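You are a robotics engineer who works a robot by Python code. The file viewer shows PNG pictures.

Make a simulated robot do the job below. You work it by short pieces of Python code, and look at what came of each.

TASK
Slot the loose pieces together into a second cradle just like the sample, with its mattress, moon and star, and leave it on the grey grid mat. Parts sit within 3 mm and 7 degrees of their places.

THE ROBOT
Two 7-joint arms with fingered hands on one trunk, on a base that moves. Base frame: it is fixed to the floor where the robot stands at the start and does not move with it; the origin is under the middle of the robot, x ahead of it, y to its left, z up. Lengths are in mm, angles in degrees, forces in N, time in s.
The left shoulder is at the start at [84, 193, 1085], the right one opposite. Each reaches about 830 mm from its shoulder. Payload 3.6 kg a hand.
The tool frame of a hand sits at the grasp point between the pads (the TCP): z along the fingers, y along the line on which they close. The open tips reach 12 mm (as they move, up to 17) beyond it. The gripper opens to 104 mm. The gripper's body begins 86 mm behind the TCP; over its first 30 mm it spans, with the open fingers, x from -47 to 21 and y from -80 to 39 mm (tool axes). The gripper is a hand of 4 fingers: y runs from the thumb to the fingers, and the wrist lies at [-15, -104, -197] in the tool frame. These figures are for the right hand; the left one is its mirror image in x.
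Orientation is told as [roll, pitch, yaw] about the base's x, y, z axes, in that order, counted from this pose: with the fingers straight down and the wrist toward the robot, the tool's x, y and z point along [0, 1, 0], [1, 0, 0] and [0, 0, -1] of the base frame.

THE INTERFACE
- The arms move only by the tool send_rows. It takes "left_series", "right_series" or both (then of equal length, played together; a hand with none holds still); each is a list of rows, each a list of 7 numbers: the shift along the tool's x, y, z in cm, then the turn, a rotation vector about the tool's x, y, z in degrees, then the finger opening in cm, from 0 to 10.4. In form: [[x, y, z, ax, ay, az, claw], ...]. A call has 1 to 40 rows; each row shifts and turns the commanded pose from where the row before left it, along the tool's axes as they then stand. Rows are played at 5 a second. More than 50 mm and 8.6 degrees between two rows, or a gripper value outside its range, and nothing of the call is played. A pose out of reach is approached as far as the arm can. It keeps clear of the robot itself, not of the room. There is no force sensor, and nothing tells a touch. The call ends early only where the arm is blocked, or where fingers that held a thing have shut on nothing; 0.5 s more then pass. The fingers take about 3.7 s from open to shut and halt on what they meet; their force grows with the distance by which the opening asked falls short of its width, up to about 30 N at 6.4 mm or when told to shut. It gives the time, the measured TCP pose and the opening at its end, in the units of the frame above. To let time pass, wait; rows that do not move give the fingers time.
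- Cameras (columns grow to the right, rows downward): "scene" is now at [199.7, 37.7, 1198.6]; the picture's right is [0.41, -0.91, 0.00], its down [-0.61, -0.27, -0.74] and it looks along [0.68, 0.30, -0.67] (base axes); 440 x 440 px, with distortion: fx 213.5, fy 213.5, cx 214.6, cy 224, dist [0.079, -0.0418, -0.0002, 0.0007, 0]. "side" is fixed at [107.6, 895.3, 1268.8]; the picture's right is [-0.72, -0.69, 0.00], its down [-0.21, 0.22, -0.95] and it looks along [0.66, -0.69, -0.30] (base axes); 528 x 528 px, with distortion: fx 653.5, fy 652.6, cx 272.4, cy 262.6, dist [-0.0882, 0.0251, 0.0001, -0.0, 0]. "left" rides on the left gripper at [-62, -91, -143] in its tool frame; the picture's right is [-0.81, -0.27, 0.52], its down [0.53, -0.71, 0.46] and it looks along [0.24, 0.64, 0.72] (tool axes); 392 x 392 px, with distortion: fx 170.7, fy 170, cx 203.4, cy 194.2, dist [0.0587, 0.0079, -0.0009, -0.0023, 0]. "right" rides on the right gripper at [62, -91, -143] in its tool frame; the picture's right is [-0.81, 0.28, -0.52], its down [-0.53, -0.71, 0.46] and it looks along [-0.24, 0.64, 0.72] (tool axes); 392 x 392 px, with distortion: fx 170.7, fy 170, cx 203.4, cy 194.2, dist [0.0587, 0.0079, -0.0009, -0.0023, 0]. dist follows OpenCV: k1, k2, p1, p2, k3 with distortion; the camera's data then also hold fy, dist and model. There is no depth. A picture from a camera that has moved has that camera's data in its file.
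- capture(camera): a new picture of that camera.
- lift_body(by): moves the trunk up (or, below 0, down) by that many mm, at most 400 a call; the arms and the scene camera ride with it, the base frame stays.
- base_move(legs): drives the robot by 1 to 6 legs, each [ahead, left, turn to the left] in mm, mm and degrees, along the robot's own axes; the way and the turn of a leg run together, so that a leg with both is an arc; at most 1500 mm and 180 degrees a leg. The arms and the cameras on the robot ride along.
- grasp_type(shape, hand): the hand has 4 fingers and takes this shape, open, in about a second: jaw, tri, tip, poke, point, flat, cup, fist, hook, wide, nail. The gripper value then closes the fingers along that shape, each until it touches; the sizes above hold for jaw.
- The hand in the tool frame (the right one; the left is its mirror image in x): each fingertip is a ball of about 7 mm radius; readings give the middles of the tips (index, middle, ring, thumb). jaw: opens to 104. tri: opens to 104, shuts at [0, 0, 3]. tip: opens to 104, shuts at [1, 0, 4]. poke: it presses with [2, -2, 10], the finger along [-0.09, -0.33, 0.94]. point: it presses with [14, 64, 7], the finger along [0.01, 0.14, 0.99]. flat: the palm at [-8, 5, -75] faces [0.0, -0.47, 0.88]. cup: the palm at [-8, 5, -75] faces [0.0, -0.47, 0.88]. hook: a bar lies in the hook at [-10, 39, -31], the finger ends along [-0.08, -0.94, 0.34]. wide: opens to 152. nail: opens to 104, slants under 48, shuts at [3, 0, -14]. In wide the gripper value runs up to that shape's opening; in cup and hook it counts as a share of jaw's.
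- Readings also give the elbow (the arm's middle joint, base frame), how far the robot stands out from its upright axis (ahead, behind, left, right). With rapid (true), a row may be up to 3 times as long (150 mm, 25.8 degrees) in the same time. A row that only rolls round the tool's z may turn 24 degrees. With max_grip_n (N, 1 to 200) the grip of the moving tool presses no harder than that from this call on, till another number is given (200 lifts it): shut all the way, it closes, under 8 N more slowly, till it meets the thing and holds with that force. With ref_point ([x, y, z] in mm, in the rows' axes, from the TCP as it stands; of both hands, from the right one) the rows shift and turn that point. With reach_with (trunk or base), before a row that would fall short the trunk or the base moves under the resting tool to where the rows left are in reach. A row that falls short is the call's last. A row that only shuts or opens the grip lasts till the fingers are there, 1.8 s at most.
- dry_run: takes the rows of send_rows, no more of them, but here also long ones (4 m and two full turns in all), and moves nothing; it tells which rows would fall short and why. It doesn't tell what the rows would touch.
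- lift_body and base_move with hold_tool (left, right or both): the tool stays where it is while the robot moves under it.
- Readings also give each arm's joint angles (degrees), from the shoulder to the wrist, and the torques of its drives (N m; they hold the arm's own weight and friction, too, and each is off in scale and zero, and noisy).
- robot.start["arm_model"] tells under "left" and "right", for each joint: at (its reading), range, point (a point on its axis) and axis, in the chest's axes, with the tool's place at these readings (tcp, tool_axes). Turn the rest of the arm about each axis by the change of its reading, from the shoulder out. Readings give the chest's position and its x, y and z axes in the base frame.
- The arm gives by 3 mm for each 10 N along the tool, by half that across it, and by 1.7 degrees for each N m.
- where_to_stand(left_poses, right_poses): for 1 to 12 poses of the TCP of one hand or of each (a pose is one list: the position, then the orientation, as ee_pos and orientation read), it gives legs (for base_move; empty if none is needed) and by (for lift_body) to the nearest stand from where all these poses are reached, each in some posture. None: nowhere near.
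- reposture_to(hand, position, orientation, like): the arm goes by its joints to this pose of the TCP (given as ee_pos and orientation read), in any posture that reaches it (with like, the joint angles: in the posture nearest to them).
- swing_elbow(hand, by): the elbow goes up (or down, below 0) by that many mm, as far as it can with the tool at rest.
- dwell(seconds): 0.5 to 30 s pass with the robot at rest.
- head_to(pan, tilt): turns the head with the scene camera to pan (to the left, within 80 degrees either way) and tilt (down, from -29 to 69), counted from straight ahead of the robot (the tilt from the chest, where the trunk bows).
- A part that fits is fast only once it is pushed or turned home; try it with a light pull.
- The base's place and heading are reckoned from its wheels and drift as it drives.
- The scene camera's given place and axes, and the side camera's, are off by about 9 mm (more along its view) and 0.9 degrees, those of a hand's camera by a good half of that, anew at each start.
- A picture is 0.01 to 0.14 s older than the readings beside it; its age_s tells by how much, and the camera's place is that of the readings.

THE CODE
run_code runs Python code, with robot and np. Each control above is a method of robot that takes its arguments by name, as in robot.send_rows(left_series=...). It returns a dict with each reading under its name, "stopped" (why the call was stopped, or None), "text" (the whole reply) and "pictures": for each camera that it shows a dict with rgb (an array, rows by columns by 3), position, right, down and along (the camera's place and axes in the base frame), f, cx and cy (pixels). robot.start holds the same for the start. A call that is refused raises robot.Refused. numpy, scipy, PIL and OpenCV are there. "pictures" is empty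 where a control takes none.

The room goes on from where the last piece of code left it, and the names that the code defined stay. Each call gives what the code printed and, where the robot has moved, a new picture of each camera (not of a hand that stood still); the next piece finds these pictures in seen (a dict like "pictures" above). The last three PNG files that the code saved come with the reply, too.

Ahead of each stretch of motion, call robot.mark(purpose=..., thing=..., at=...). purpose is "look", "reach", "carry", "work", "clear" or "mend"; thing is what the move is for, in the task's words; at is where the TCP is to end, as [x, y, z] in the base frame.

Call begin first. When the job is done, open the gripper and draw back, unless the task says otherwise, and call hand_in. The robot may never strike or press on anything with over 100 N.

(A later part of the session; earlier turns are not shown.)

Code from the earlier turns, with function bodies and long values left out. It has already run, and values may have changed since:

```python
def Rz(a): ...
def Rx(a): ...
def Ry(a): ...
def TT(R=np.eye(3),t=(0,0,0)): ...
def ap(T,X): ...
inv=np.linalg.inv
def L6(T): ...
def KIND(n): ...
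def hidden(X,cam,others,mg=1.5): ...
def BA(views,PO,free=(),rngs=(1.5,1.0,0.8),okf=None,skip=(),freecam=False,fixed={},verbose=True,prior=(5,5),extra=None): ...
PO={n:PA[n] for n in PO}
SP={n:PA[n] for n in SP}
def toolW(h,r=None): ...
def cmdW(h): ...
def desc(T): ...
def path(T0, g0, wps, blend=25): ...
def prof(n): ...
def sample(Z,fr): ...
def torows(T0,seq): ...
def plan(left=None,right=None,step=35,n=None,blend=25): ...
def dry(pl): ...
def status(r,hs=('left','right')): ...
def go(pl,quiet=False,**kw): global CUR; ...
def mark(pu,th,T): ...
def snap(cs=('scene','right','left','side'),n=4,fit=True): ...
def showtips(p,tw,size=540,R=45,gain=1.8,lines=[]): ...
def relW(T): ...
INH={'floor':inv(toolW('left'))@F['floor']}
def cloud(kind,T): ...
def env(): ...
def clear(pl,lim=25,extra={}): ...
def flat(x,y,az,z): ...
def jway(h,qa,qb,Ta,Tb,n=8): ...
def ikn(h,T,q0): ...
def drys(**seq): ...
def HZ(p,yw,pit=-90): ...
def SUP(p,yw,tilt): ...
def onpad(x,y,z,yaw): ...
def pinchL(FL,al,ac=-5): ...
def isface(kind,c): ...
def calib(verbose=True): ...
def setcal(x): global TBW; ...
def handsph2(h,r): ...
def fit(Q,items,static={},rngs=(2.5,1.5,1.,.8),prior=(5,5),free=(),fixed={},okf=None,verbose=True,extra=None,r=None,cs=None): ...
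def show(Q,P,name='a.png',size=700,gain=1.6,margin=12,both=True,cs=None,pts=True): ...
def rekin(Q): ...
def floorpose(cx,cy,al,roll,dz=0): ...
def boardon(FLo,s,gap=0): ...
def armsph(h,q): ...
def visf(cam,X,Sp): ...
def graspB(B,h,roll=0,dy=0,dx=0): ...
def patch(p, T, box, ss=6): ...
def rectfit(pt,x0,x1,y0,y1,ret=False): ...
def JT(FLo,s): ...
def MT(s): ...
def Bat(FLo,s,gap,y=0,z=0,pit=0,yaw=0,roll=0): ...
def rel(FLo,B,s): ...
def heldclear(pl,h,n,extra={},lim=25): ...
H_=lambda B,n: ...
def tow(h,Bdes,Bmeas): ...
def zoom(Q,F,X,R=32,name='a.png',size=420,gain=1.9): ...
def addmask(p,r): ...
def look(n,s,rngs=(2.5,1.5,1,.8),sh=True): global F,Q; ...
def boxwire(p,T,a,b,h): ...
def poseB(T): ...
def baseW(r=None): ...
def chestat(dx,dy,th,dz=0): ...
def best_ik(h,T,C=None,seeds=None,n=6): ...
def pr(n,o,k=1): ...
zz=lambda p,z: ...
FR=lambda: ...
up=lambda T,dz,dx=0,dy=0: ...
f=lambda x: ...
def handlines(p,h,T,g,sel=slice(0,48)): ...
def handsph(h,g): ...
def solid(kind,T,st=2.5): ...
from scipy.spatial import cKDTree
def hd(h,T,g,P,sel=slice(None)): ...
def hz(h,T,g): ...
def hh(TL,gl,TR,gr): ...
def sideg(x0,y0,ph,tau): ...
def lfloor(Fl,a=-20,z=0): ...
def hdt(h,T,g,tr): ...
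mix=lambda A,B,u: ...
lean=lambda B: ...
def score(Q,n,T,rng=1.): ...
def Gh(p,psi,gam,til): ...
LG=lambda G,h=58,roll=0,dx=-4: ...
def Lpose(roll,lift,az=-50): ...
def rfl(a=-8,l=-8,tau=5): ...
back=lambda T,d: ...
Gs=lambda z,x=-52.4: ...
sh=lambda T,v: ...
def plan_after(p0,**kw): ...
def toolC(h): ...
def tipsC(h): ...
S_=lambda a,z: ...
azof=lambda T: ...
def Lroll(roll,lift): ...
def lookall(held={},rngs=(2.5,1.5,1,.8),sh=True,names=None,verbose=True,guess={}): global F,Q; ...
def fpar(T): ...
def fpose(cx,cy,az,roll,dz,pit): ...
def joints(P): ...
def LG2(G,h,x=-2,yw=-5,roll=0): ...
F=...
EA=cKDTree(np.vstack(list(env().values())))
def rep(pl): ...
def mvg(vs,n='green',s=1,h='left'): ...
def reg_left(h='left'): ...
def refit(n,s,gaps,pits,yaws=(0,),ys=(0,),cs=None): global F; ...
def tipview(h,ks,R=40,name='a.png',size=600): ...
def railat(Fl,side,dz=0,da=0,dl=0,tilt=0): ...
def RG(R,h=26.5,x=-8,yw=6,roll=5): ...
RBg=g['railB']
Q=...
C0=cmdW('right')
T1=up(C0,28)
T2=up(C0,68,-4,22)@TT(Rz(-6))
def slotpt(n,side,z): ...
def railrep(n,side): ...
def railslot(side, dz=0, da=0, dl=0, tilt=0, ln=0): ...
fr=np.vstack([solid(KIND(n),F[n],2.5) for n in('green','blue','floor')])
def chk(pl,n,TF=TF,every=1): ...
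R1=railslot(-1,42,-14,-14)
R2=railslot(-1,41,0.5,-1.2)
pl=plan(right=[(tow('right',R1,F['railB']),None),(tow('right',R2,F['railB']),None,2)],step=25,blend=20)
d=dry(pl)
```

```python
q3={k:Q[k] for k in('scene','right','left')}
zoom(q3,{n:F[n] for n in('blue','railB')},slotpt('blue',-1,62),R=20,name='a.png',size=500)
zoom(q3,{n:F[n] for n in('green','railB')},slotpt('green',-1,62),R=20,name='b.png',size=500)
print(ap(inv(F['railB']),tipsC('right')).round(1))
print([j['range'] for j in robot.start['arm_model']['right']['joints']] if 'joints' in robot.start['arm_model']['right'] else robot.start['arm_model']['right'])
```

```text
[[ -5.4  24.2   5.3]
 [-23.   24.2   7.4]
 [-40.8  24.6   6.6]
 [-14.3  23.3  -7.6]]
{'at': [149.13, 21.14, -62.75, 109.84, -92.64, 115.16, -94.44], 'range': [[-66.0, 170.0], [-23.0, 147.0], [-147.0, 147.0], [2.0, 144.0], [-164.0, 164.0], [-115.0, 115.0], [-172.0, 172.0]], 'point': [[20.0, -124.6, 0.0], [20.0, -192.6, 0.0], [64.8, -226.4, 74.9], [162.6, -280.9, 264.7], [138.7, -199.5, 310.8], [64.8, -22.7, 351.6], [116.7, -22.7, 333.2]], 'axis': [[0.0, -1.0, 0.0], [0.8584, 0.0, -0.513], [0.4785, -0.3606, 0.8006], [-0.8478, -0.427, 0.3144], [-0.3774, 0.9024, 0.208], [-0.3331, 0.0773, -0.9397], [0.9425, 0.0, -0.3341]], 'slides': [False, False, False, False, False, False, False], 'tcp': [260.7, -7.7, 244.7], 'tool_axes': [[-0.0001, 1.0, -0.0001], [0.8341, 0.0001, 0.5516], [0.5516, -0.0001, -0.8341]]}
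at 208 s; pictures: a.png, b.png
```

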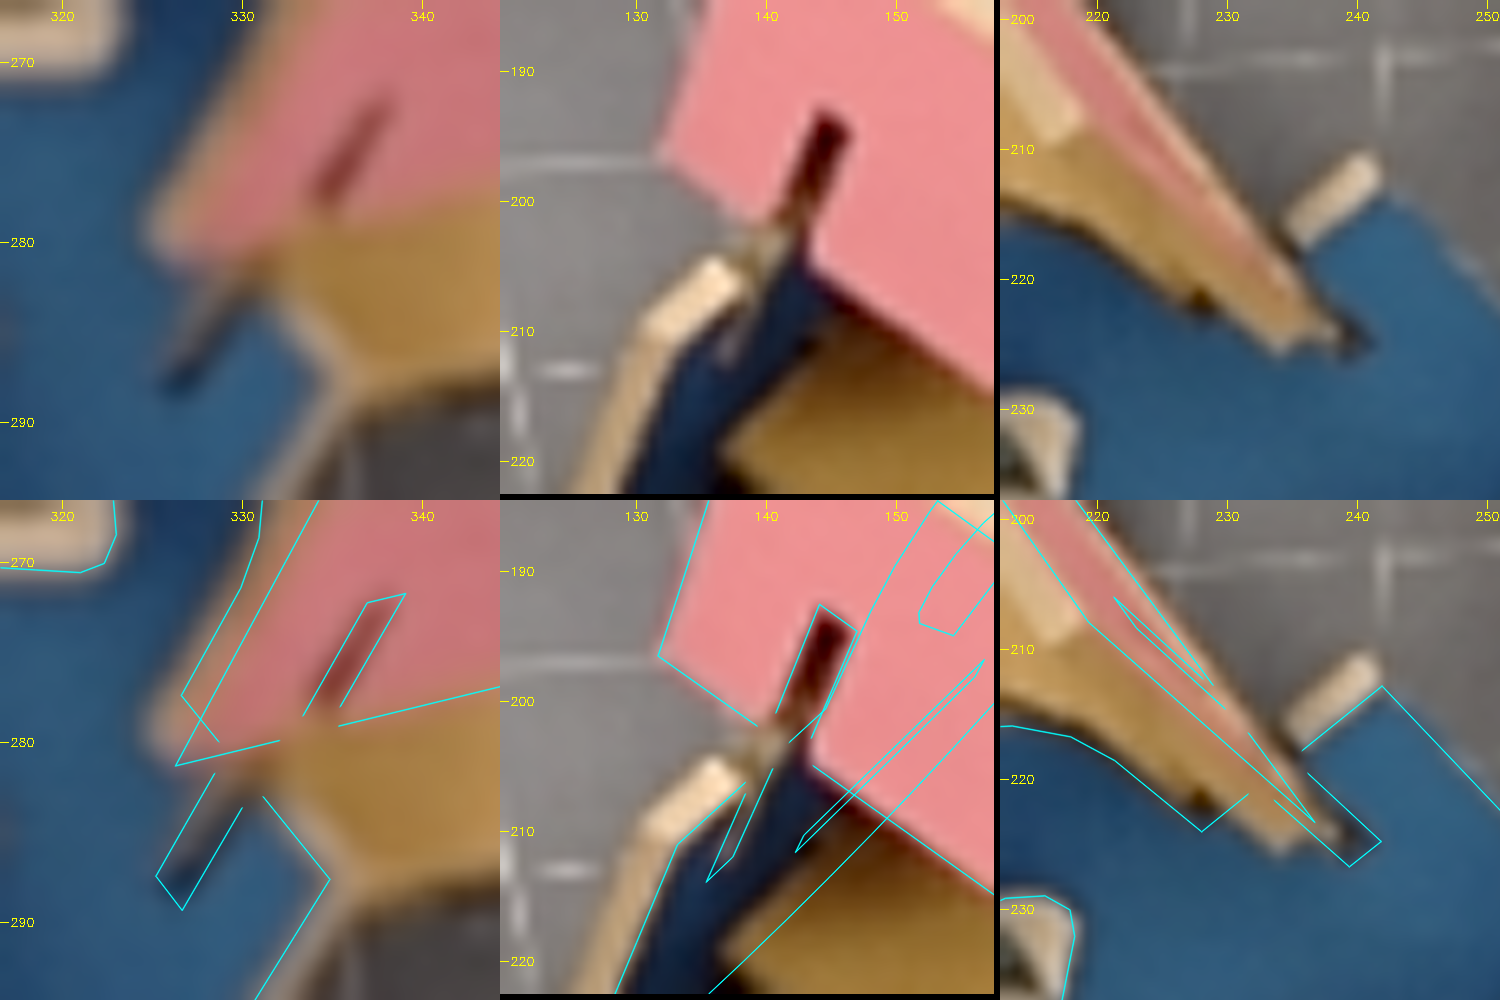

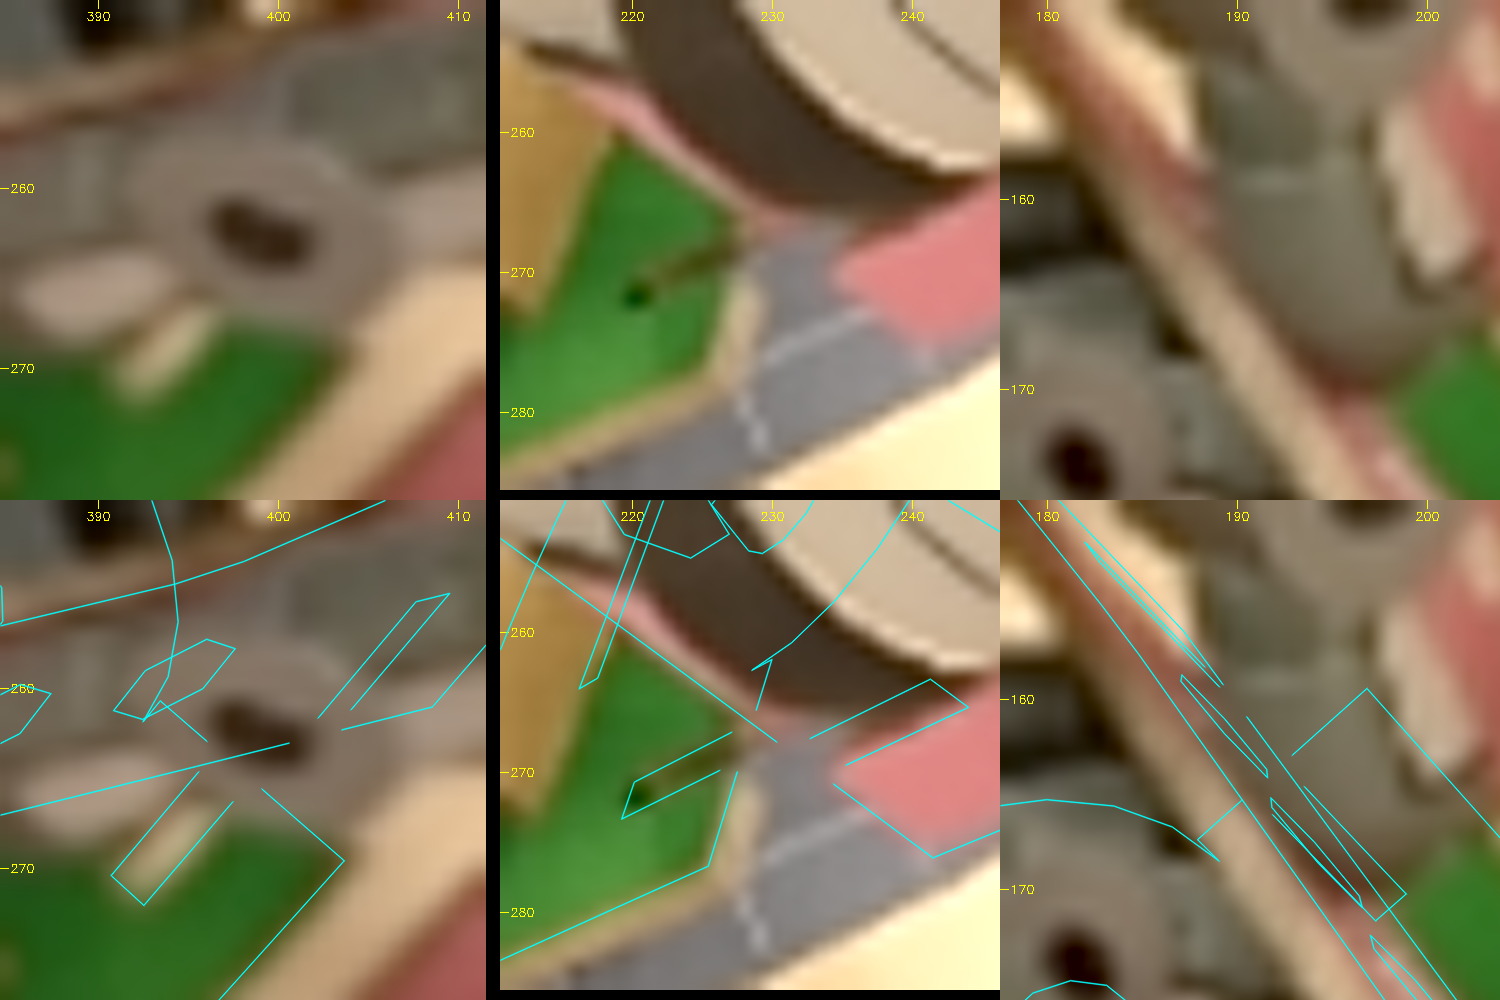

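```python
Ra=railslot(-1,38.5,0.3,0,0.3);Rb=railslot(-1,21,0.3,0,0.8)
pl=plan(right=[(tow('right',Ra,F['railB']),None,1.5),(tow('right',Rb,F['railB']),None)],step=4.5,blend=3);d=dry(pl)
if 'every row' in d['text']:
    go(pl);lookall(held={'blue':'left','railB':'right'},verbose=False);railrep('railB',-1)
    q3={k:Q[k] for k in('scene','right','left')};zoom(q3,{n:F[n] for n in('blue','railB')},slotpt('blue',-1,55),R=22,name='b.png',size=500)
```

```text
9 rows: every row is in reach
right fingertips at the last pose, as now bent (base frame): [[606.0, 126.0, 937.0], [621.0, 118.0, 937.0], [636.0, 109.0, 937.0], [607.0, 110.0, 938.0]]
t 209.9 stopped None chest [176.0, 70.3, 1092.5] {"right joints allow a turn about the tool's z of": [350.0, 0.0]} None
  right [-31.44 -81.97  73.81] [ 5.7 -4.7 50.8] err [-1.    1.32 -0.97 -0.05 -0.47 -0.01] grip 1.2 
    q [126.2, 59.1, -84.5, 117.3, -86.1, 54.2, -170.1] tq [13.51, 1.13, 8.09, -0.7, -0.04, -0.75, 0.09] 
    tips [[5.2, 5.8, 4.5], [-10.9, 5.4, 1.9], [-28.1, 1.5, -0.4], [0.2, -9.1, 2.9]]
scene 82 med 0.095 corr [ 0.11  0.21 -0.24  0.02 -0.03 -0.02]
right 36 med 0.03 corr [-0.67  0.19 -1.23  0.06  0.06 -0.17]
left 76 med 0.063 corr [ 0.72  1.01 -1.5   0.12 -0.03 -0.19]
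blue slip [-1.25  0.07  0.09 -0.03  0.79 -0.92]
railB slip [-0.09  0.37  2.23 -3.19  0.4   2.14]
blue rel [-7.54 -0.02  0.11 -0.01 -0.36  0.28] lean 0.5 low -0.1
green rel [-8.69  0.3   0.12 -0.15  0.63 -0.05] lean 0.8 low -0.4
green slot mouth in rail frame [-59.86  16.31  -1.19] slot bottom [-60.42  -1.66  -2.05]
blue slot mouth in rail frame [62.57 11.04  0.05] slot bottom [61.93 -6.94 -0.76]
rail lean 2.7 tilt 2.56 az 131.1 floor [-16.26 -50.53 -49.77  -0.15  -0.38   0.16]
at 210 s; pictures: scene, right, side, a.png, b.png
```

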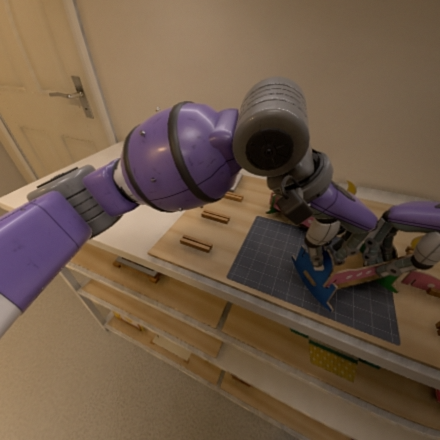

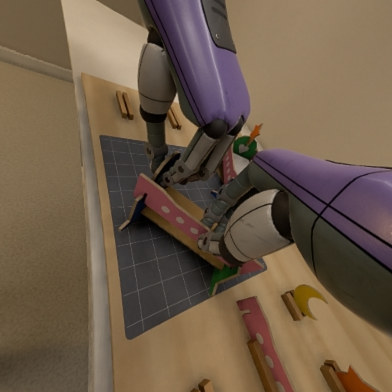

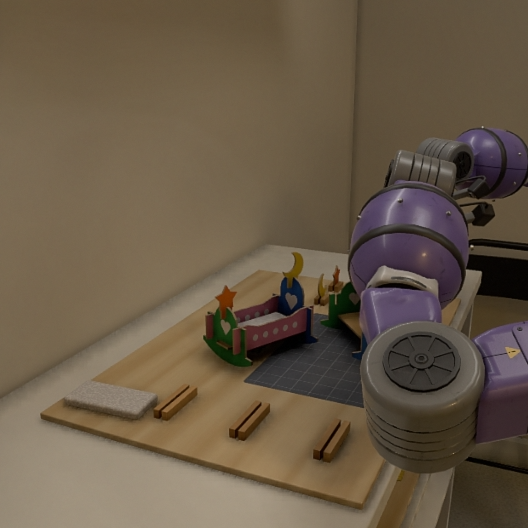

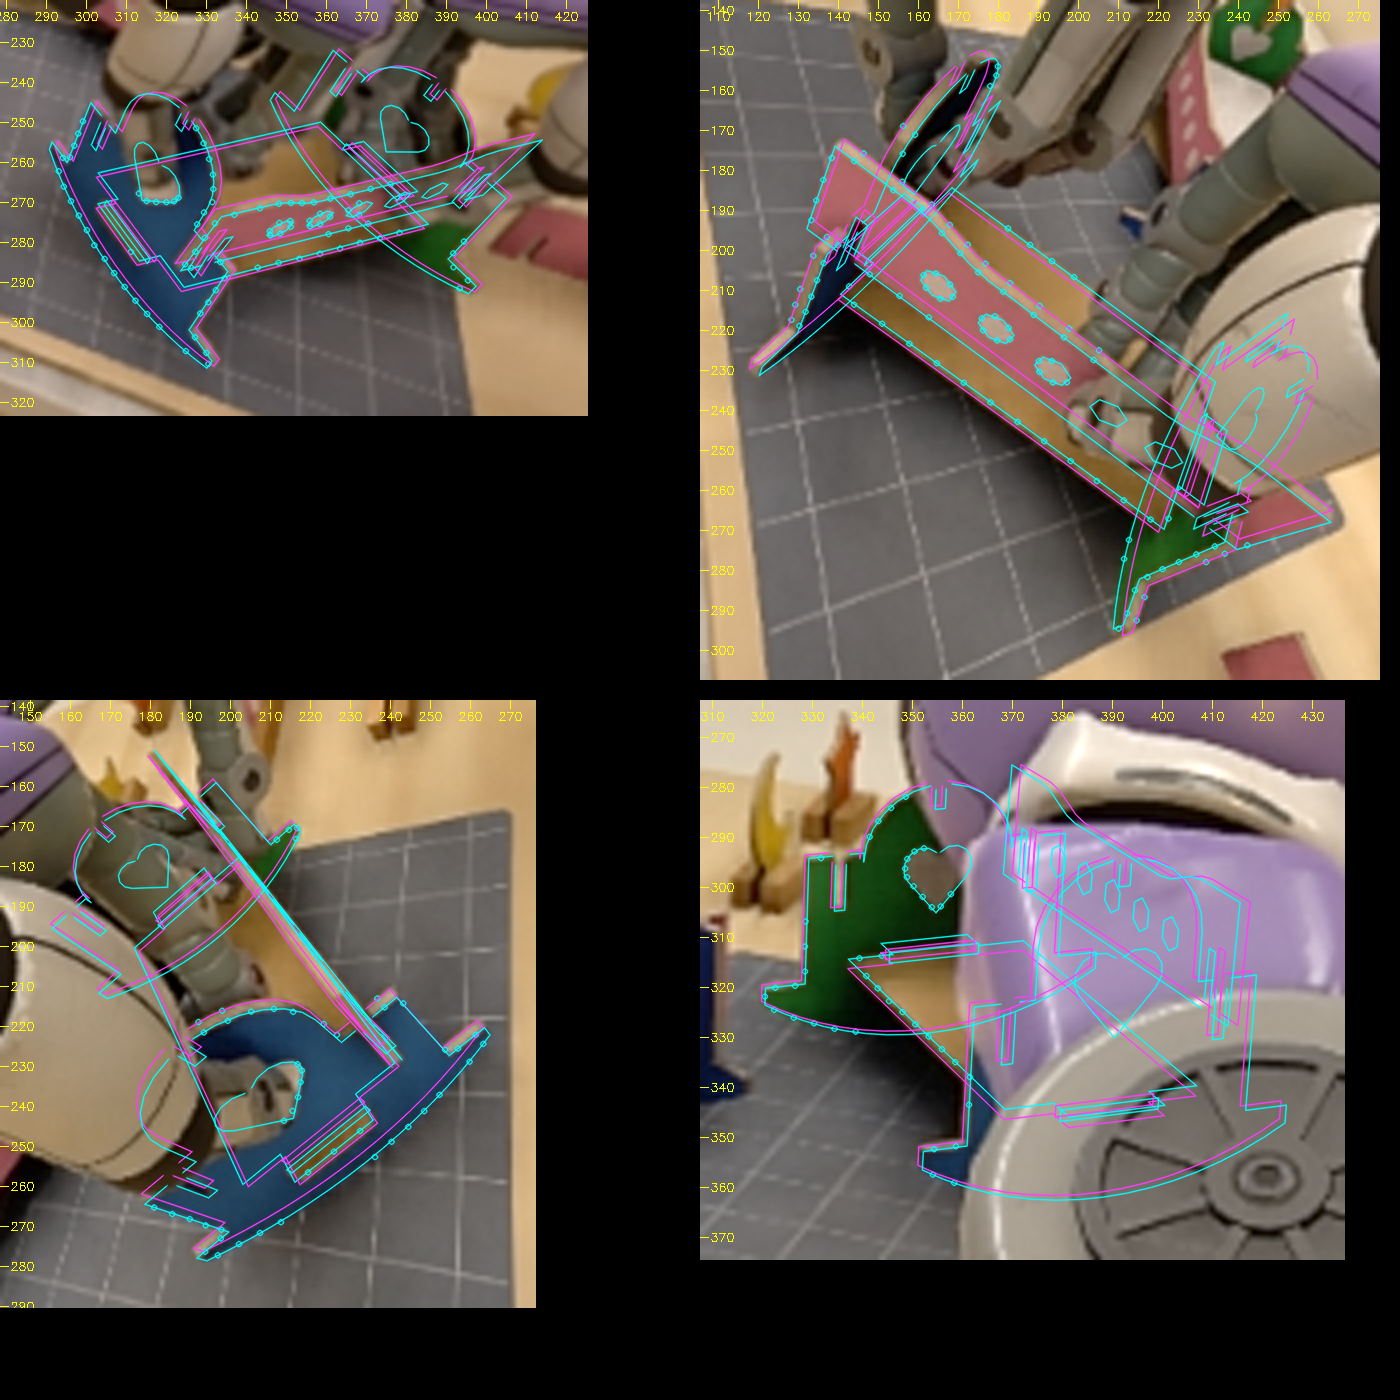

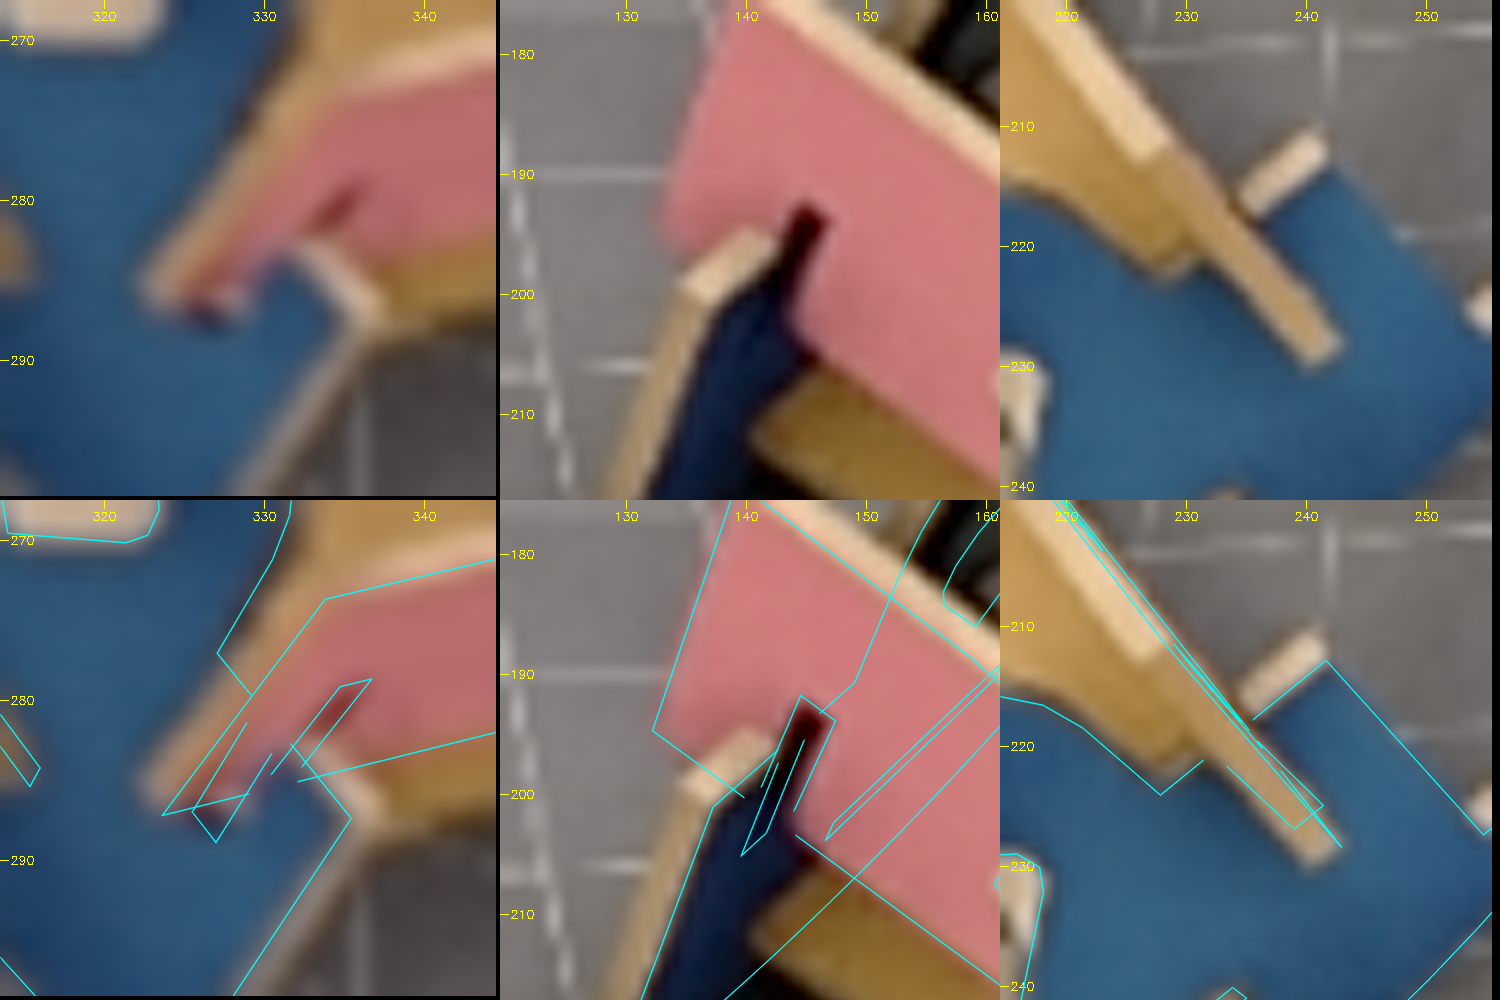

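```python
def dm(T,side,da=0,dz=0,dl=0,tilt=0,yaw=0,ln=0):
    S=railslot(side);S=TT(S[:3,:3],T[:3,3]);return S@TT(Rz(tilt)@Ry(yaw)@Rx(ln),(da,dz,dl))@inv(S)@T
C0=cmdW('right')
A=dm(C0,-1,-.3,-1.5,-.3,0,-.5);B=dm(C0,-1,-.2,-5.8,-.3,0.4,-.5);C=dm(C0,-1,2.3,-5.8,-.3,0.4,-.5)
mark('work','pink side rail',H_(railslot(-1),'railB'))
pl={'right':[(A,1.),(mix(A,B,.5),1.),(B,1.),(mix(B,C,.5),1.),(C,1.)]};d=dry(pl)
if 'every row' in d['text']:
    go(pl);lookall(held={'blue':'left','railB':'right'},verbose=False);railrep('railB',-1)
    q3={k:Q[k] for k in('scene','right','left')};zoom(q3,{n:F[n] for n in('blue','railB')},slotpt('blue',-1,55),R=22,name='b.png',size=500)
```

```text
5 rows: every row is in reach
right fingertips at the last pose, as now bent (base frame): [[603.0, 126.0, 932.0], [619.0, 119.0, 932.0], [634.0, 109.0, 931.0], [604.0, 110.0, 931.0]]
t 211.4 stopped None chest [176.0, 70.4, 1092.5] {"right joints allow a turn about the tool's z of": [350.0, 0.0]} None
  right [-34.39 -80.4   67.31] [ 6.3 -5.  50.4] err [-0.12  0.49 -0.23 -0.26 -0.25 -0.17] grip 1.2 
    q [125.3, 59.5, -84.8, 118.3, -87.3, 53.2, -168.8] tq [13.98, 1.3, 8.68, -0.69, 0.03, -0.84, 0.08] 
    tips [[5.2, 5.8, 4.5], [-10.9, 5.4, 1.9], [-28.1, 1.5, -0.4], [0.2, -9.1, 2.9]]
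scene 83 med 0.099 corr [ 0.06  0.29 -0.38  0.03 -0.03 -0.03]
right 38 med 0.033 corr [-0.76 -0.63 -0.69 -0.07  0.09 -0.14]
left 74 med 0.062 corr [ 0.73  1.05 -1.55  0.12 -0.03 -0.19]
blue slip [ 0.56  0.06  1.4  -1.04 -0.05  0.38]
railB slip [-0.31  0.47 -1.18  1.33 -0.24 -0.07]
blue rel [-8.34  0.14  0.07  0.46 -1.31  0.47] lean 1.5 low 0.0
green rel [-8.79  0.51  0.06 -0.02 -2.1  -1.24] lean -1.9 low -0.4
green slot mouth in rail frame [-58.35  22.83   0.51] slot bottom [-59.92   4.91   0.05]
blue slot mouth in rail frame [60.11 17.07  0.96] slot bottom [59.61 -0.92  0.38]
rail lean 1.6 tilt 3.13 az 130.5 floor [-17.62 -49.52 -50.01  -0.23  -0.31   0.23]
at 211 s; pictures: scene, right, side, a.png, b.png
```

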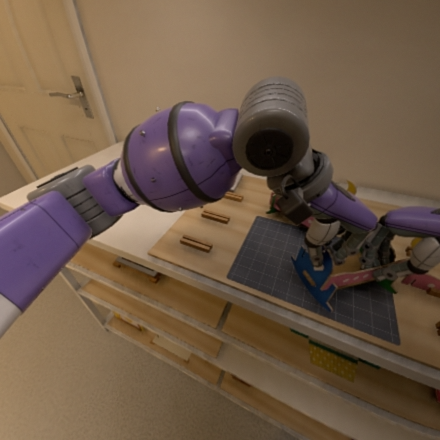

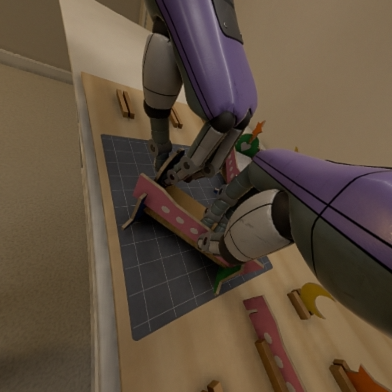

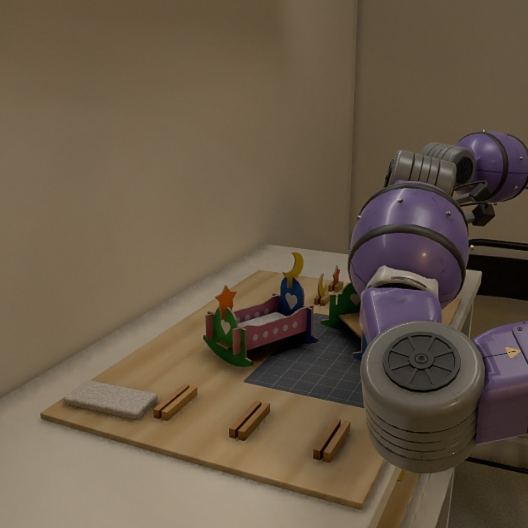

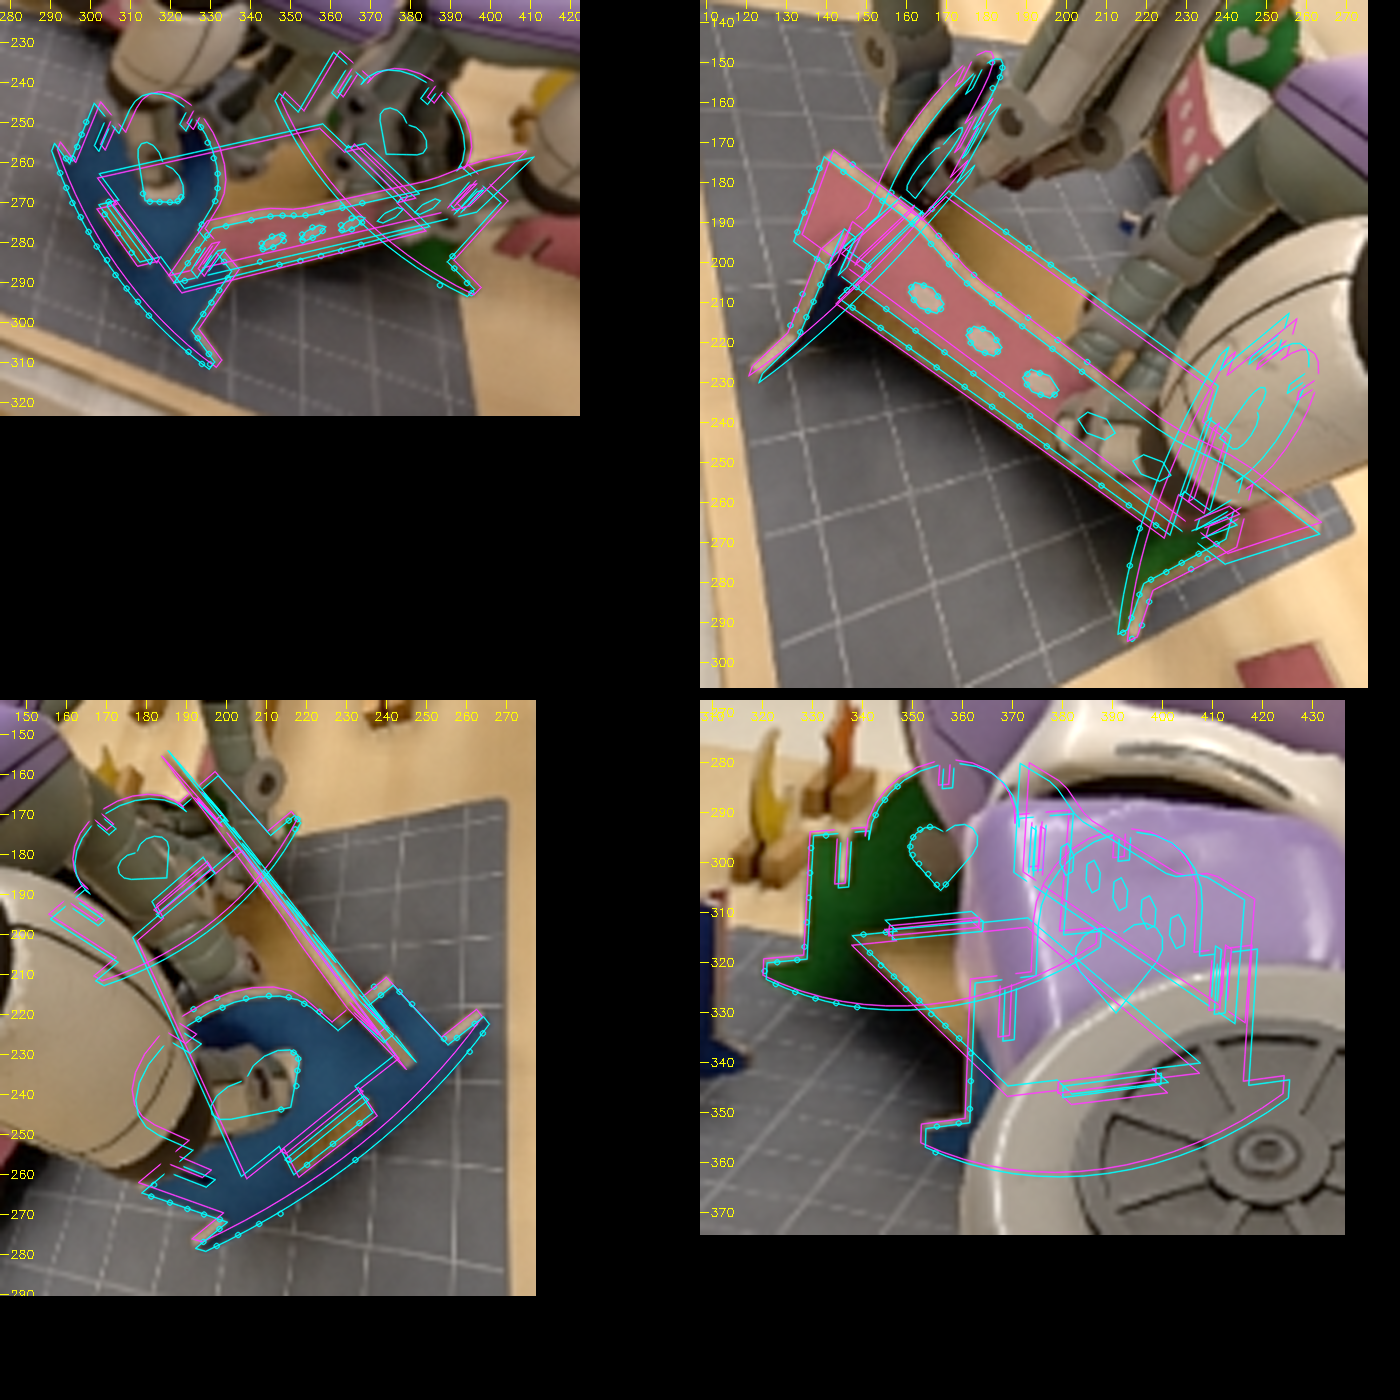

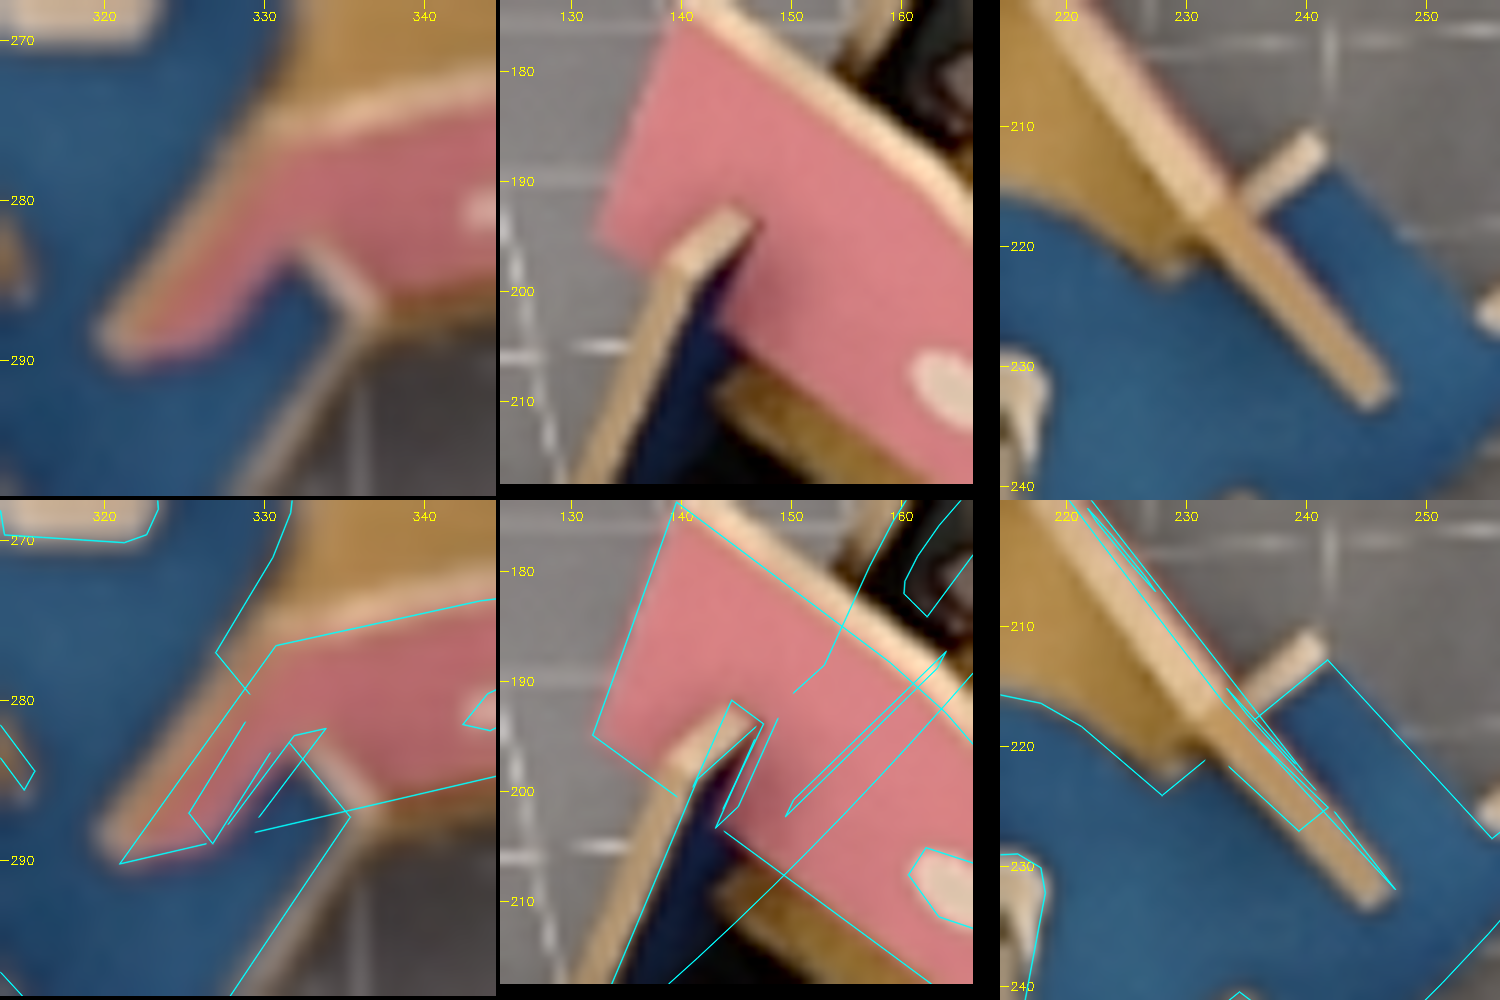

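```python
C0=cmdW('right');R=F['railB'];Pv=R@TT(t=(-59.8,3,0))
A=Pv@TT(Rz(-2.9))@inv(Pv)@C0;A=dm(A,-1,0,-1.5,0.2);B=dm(A,-1,0,-7,0)
pl=plan(right=[(A,None),(B,None)],step=4,blend=3);d=dry(pl)
if 'every row' in d['text']:
    go(pl);lookall(held={'blue':'left','railB':'right'},verbose=False);railrep('railB',-1)
```

```text
9 rows: every row is in reach
right fingertips at the last pose, as now bent (base frame): [[603.0, 127.0, 920.0], [618.0, 120.0, 921.0], [633.0, 110.0, 922.0], [603.0, 111.0, 920.0]]
t 213.4 stopped None chest [176.0, 70.4, 1092.5] {"right joints allow a turn about the tool's z of": [350.0, 0.0]} None
  right [-34.31 -79.89  56.01] [ 3.5 -4.3 50.3] err [-1.1   0.41  0.15 -0.09 -0.21  0.1 ] grip 1.3 
    q [125.0, 58.9, -85.8, 119.8, -92.1, 53.3, -166.5] tq [12.94, 1.25, 8.45, -0.34, -0.11, -0.79, 0.01] 
    tips [[6.0, 7.2, 3.5], [-10.9, 5.4, 1.9], [-28.1, 1.5, -0.4], [-0.3, -8.4, 3.2]]
scene 83 med 0.098 corr [ 0.17  0.33 -0.41  0.04 -0.04 -0.03]
right 40 med 0.04 corr [-1.35  0.51 -0.49  0.02  0.16 -0.09]
left 73 med 0.06 corr [ 0.64  0.97 -1.53  0.11 -0.03 -0.19]
blue slip [-0.44 -0.02 -0.78  0.64  0.15 -0.36]
railB slip [0.68 0.92 1.35 0.02 0.23 0.37]
blue rel [-8.69  0.34 -0.02  0.31 -0.79  0.65] lean 1.0 low 0.0
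green rel [-8.73 -0.08 -0.06 -0.   -1.58 -1.47] lean -1.4 low -0.3
green slot mouth in rail frame [-59.16  32.09  -0.81] slot bottom [-59.8   14.11  -1.13]
blue slot mouth in rail frame [59.56 31.32 -0.18] slot bottom [59.66 13.33 -0.59]
rail lean 1.5 tilt 0.63 az 130.3 floor [-17.11 -49.24 -50.02  -0.46  -0.13   0.17]
at 213 s; pictures: scene, right, side, a.png
```

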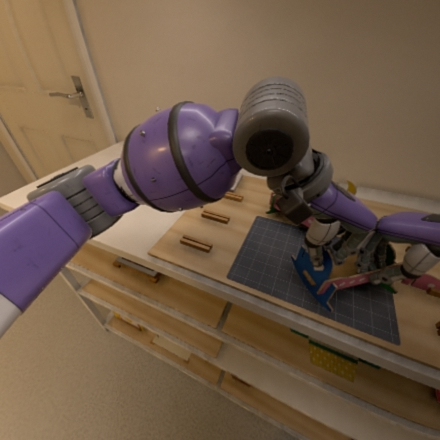

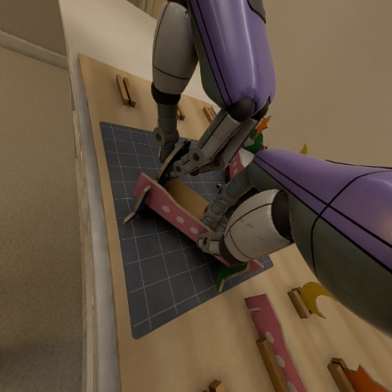

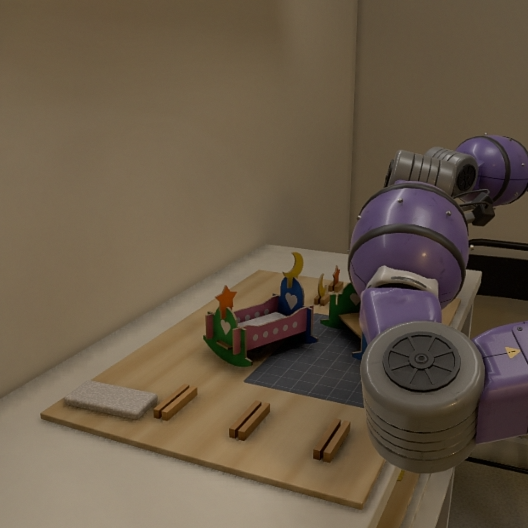

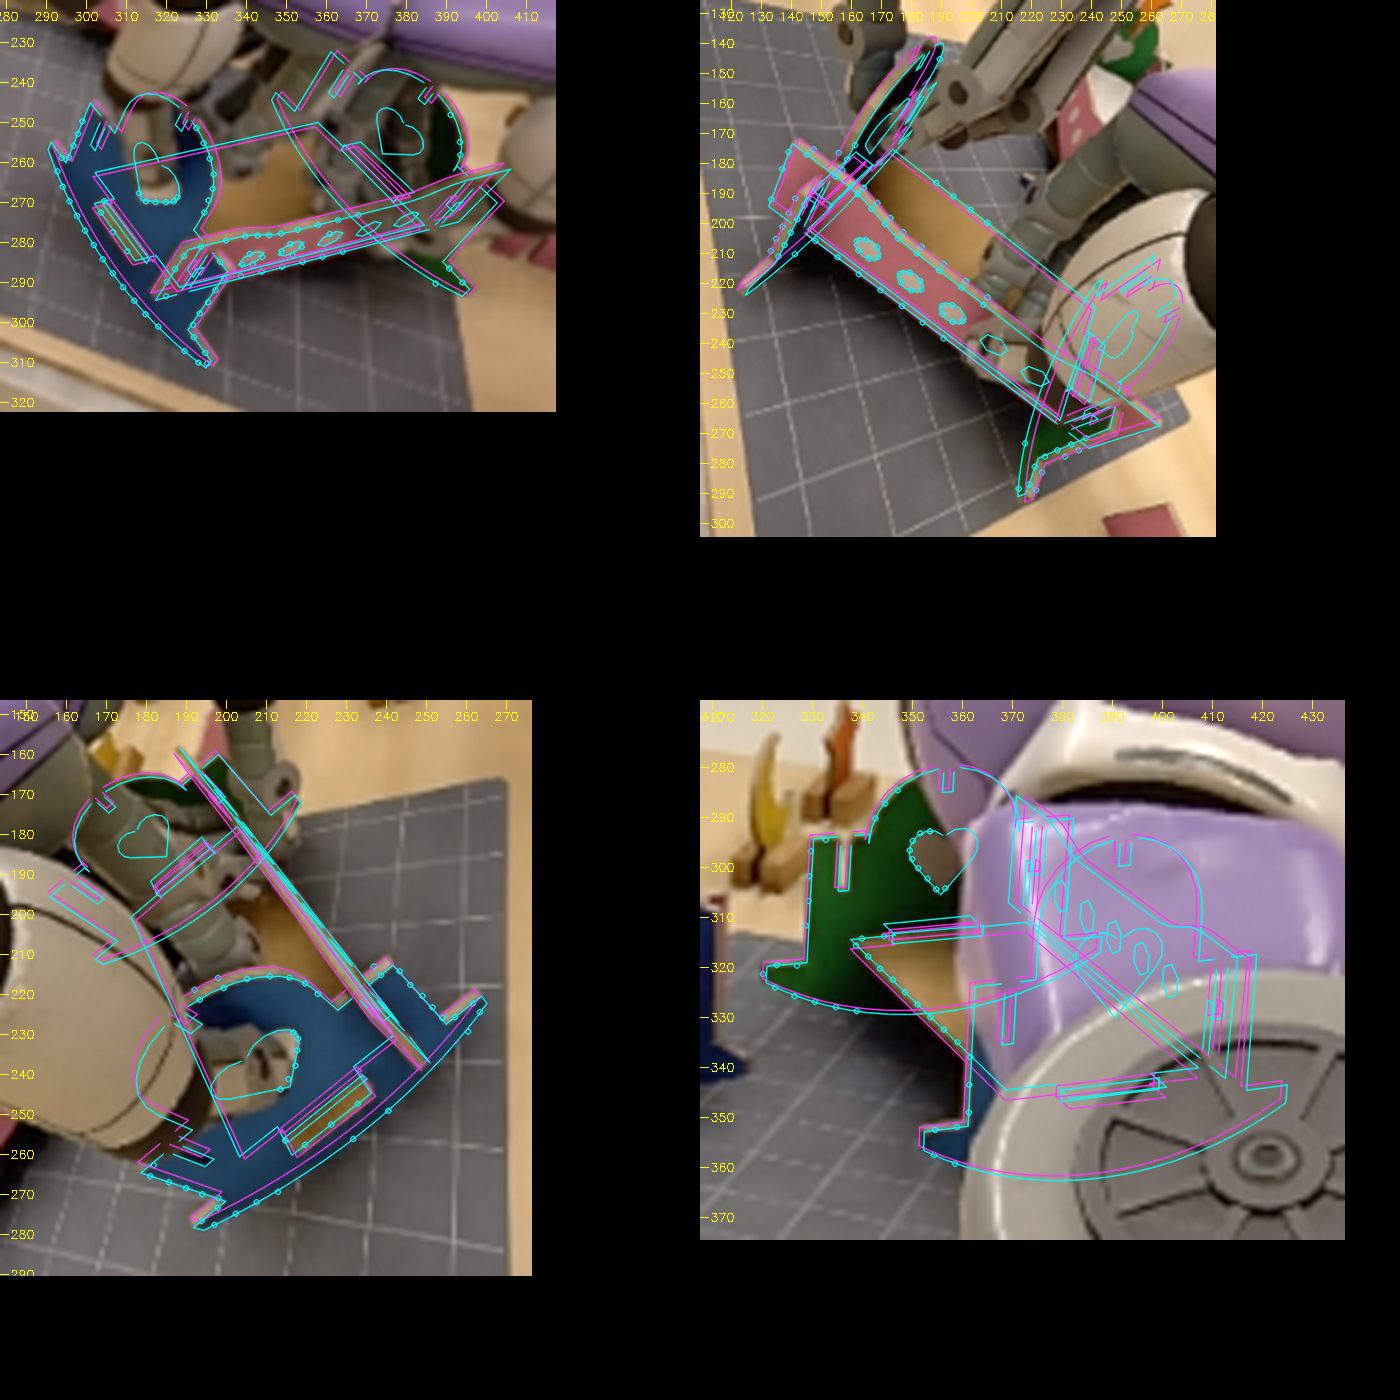

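```python
C0=cmdW('right');A=dm(C0,-1,0,-5.8,-.2,-.4)
pl={'right':[(mix(C0,A,u),1.) for u in(.35,.7,1,1)]};d=dry(pl)
if 'every row' in d['text']:
    go(pl);lookall(held={'blue':'left','railB':'right'},verbose=False);railrep('railB',-1)
    q3={k:Q[k] for k in('scene','right','left')};zoom(q3,{n:F[n] for n in('blue','railB')},slotpt('blue',-1,55),R=22,name='b.png',size=500)
```

```text
4 rows: every row is in reach
right fingertips at the last pose, as now bent (base frame): [[603.0, 127.0, 915.0], [618.0, 120.0, 916.0], [633.0, 110.0, 916.0], [603.0, 111.0, 914.0]]
t 214.4 stopped None chest [175.9, 70.4, 1092.5] {"right joints allow a turn about the tool's z of": [120.0, 0.0]} None
  right [-33.92 -79.39  50.61] [ 3.2 -4.1 50.4] err [-1.12  1.23 -0.19  0.05 -0.11  0.03] grip 1.3 
    q [124.5, 58.9, -86.1, 120.1, -93.3, 53.1, -166.1] tq [14.07, 0.4, 8.19, -0.53, -0.14, -0.66, 0.11] 
    tips [[6.0, 7.2, 3.5], [-10.9, 5.4, 1.9], [-28.1, 1.5, -0.4], [-0.3, -8.4, 3.2]]
scene 81 med 0.095 corr [-0.03  0.11 -0.31  0.02 -0.01 -0.03]
right 39 med 0.044 corr [-0.5  -0.21  0.62  0.01  0.07 -0.16]
left 72 med 0.066 corr [ 0.64  0.94 -1.5   0.11 -0.03 -0.19]
blue slip [-0.32 -0.02 -0.15  0.15 -0.02 -0.24]
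railB slip [-0.09  0.55 -2.22 -0.15 -0.68  0.39]
blue rel [-8.6   0.02  0.02  1.08 -0.69  0.62] lean 0.8 low -0.0
green rel [-8.37 -0.34  0.    0.08  0.08 -2.58] lean 0.2 low -0.2
green slot mouth in rail frame [-59.79  36.64  -0.9 ] slot bottom [-59.96  18.64  -0.83]
blue slot mouth in rail frame [59.86 36.06 -0.17] slot bottom [59.89 18.06 -0.46]
rail lean 1.4 tilt 0.69 az 129.8 floor [-16.66 -49.01 -50.02  -1.56  -0.18   0.08]
at 214 s; pictures: scene, right, side, a.png, b.png
```

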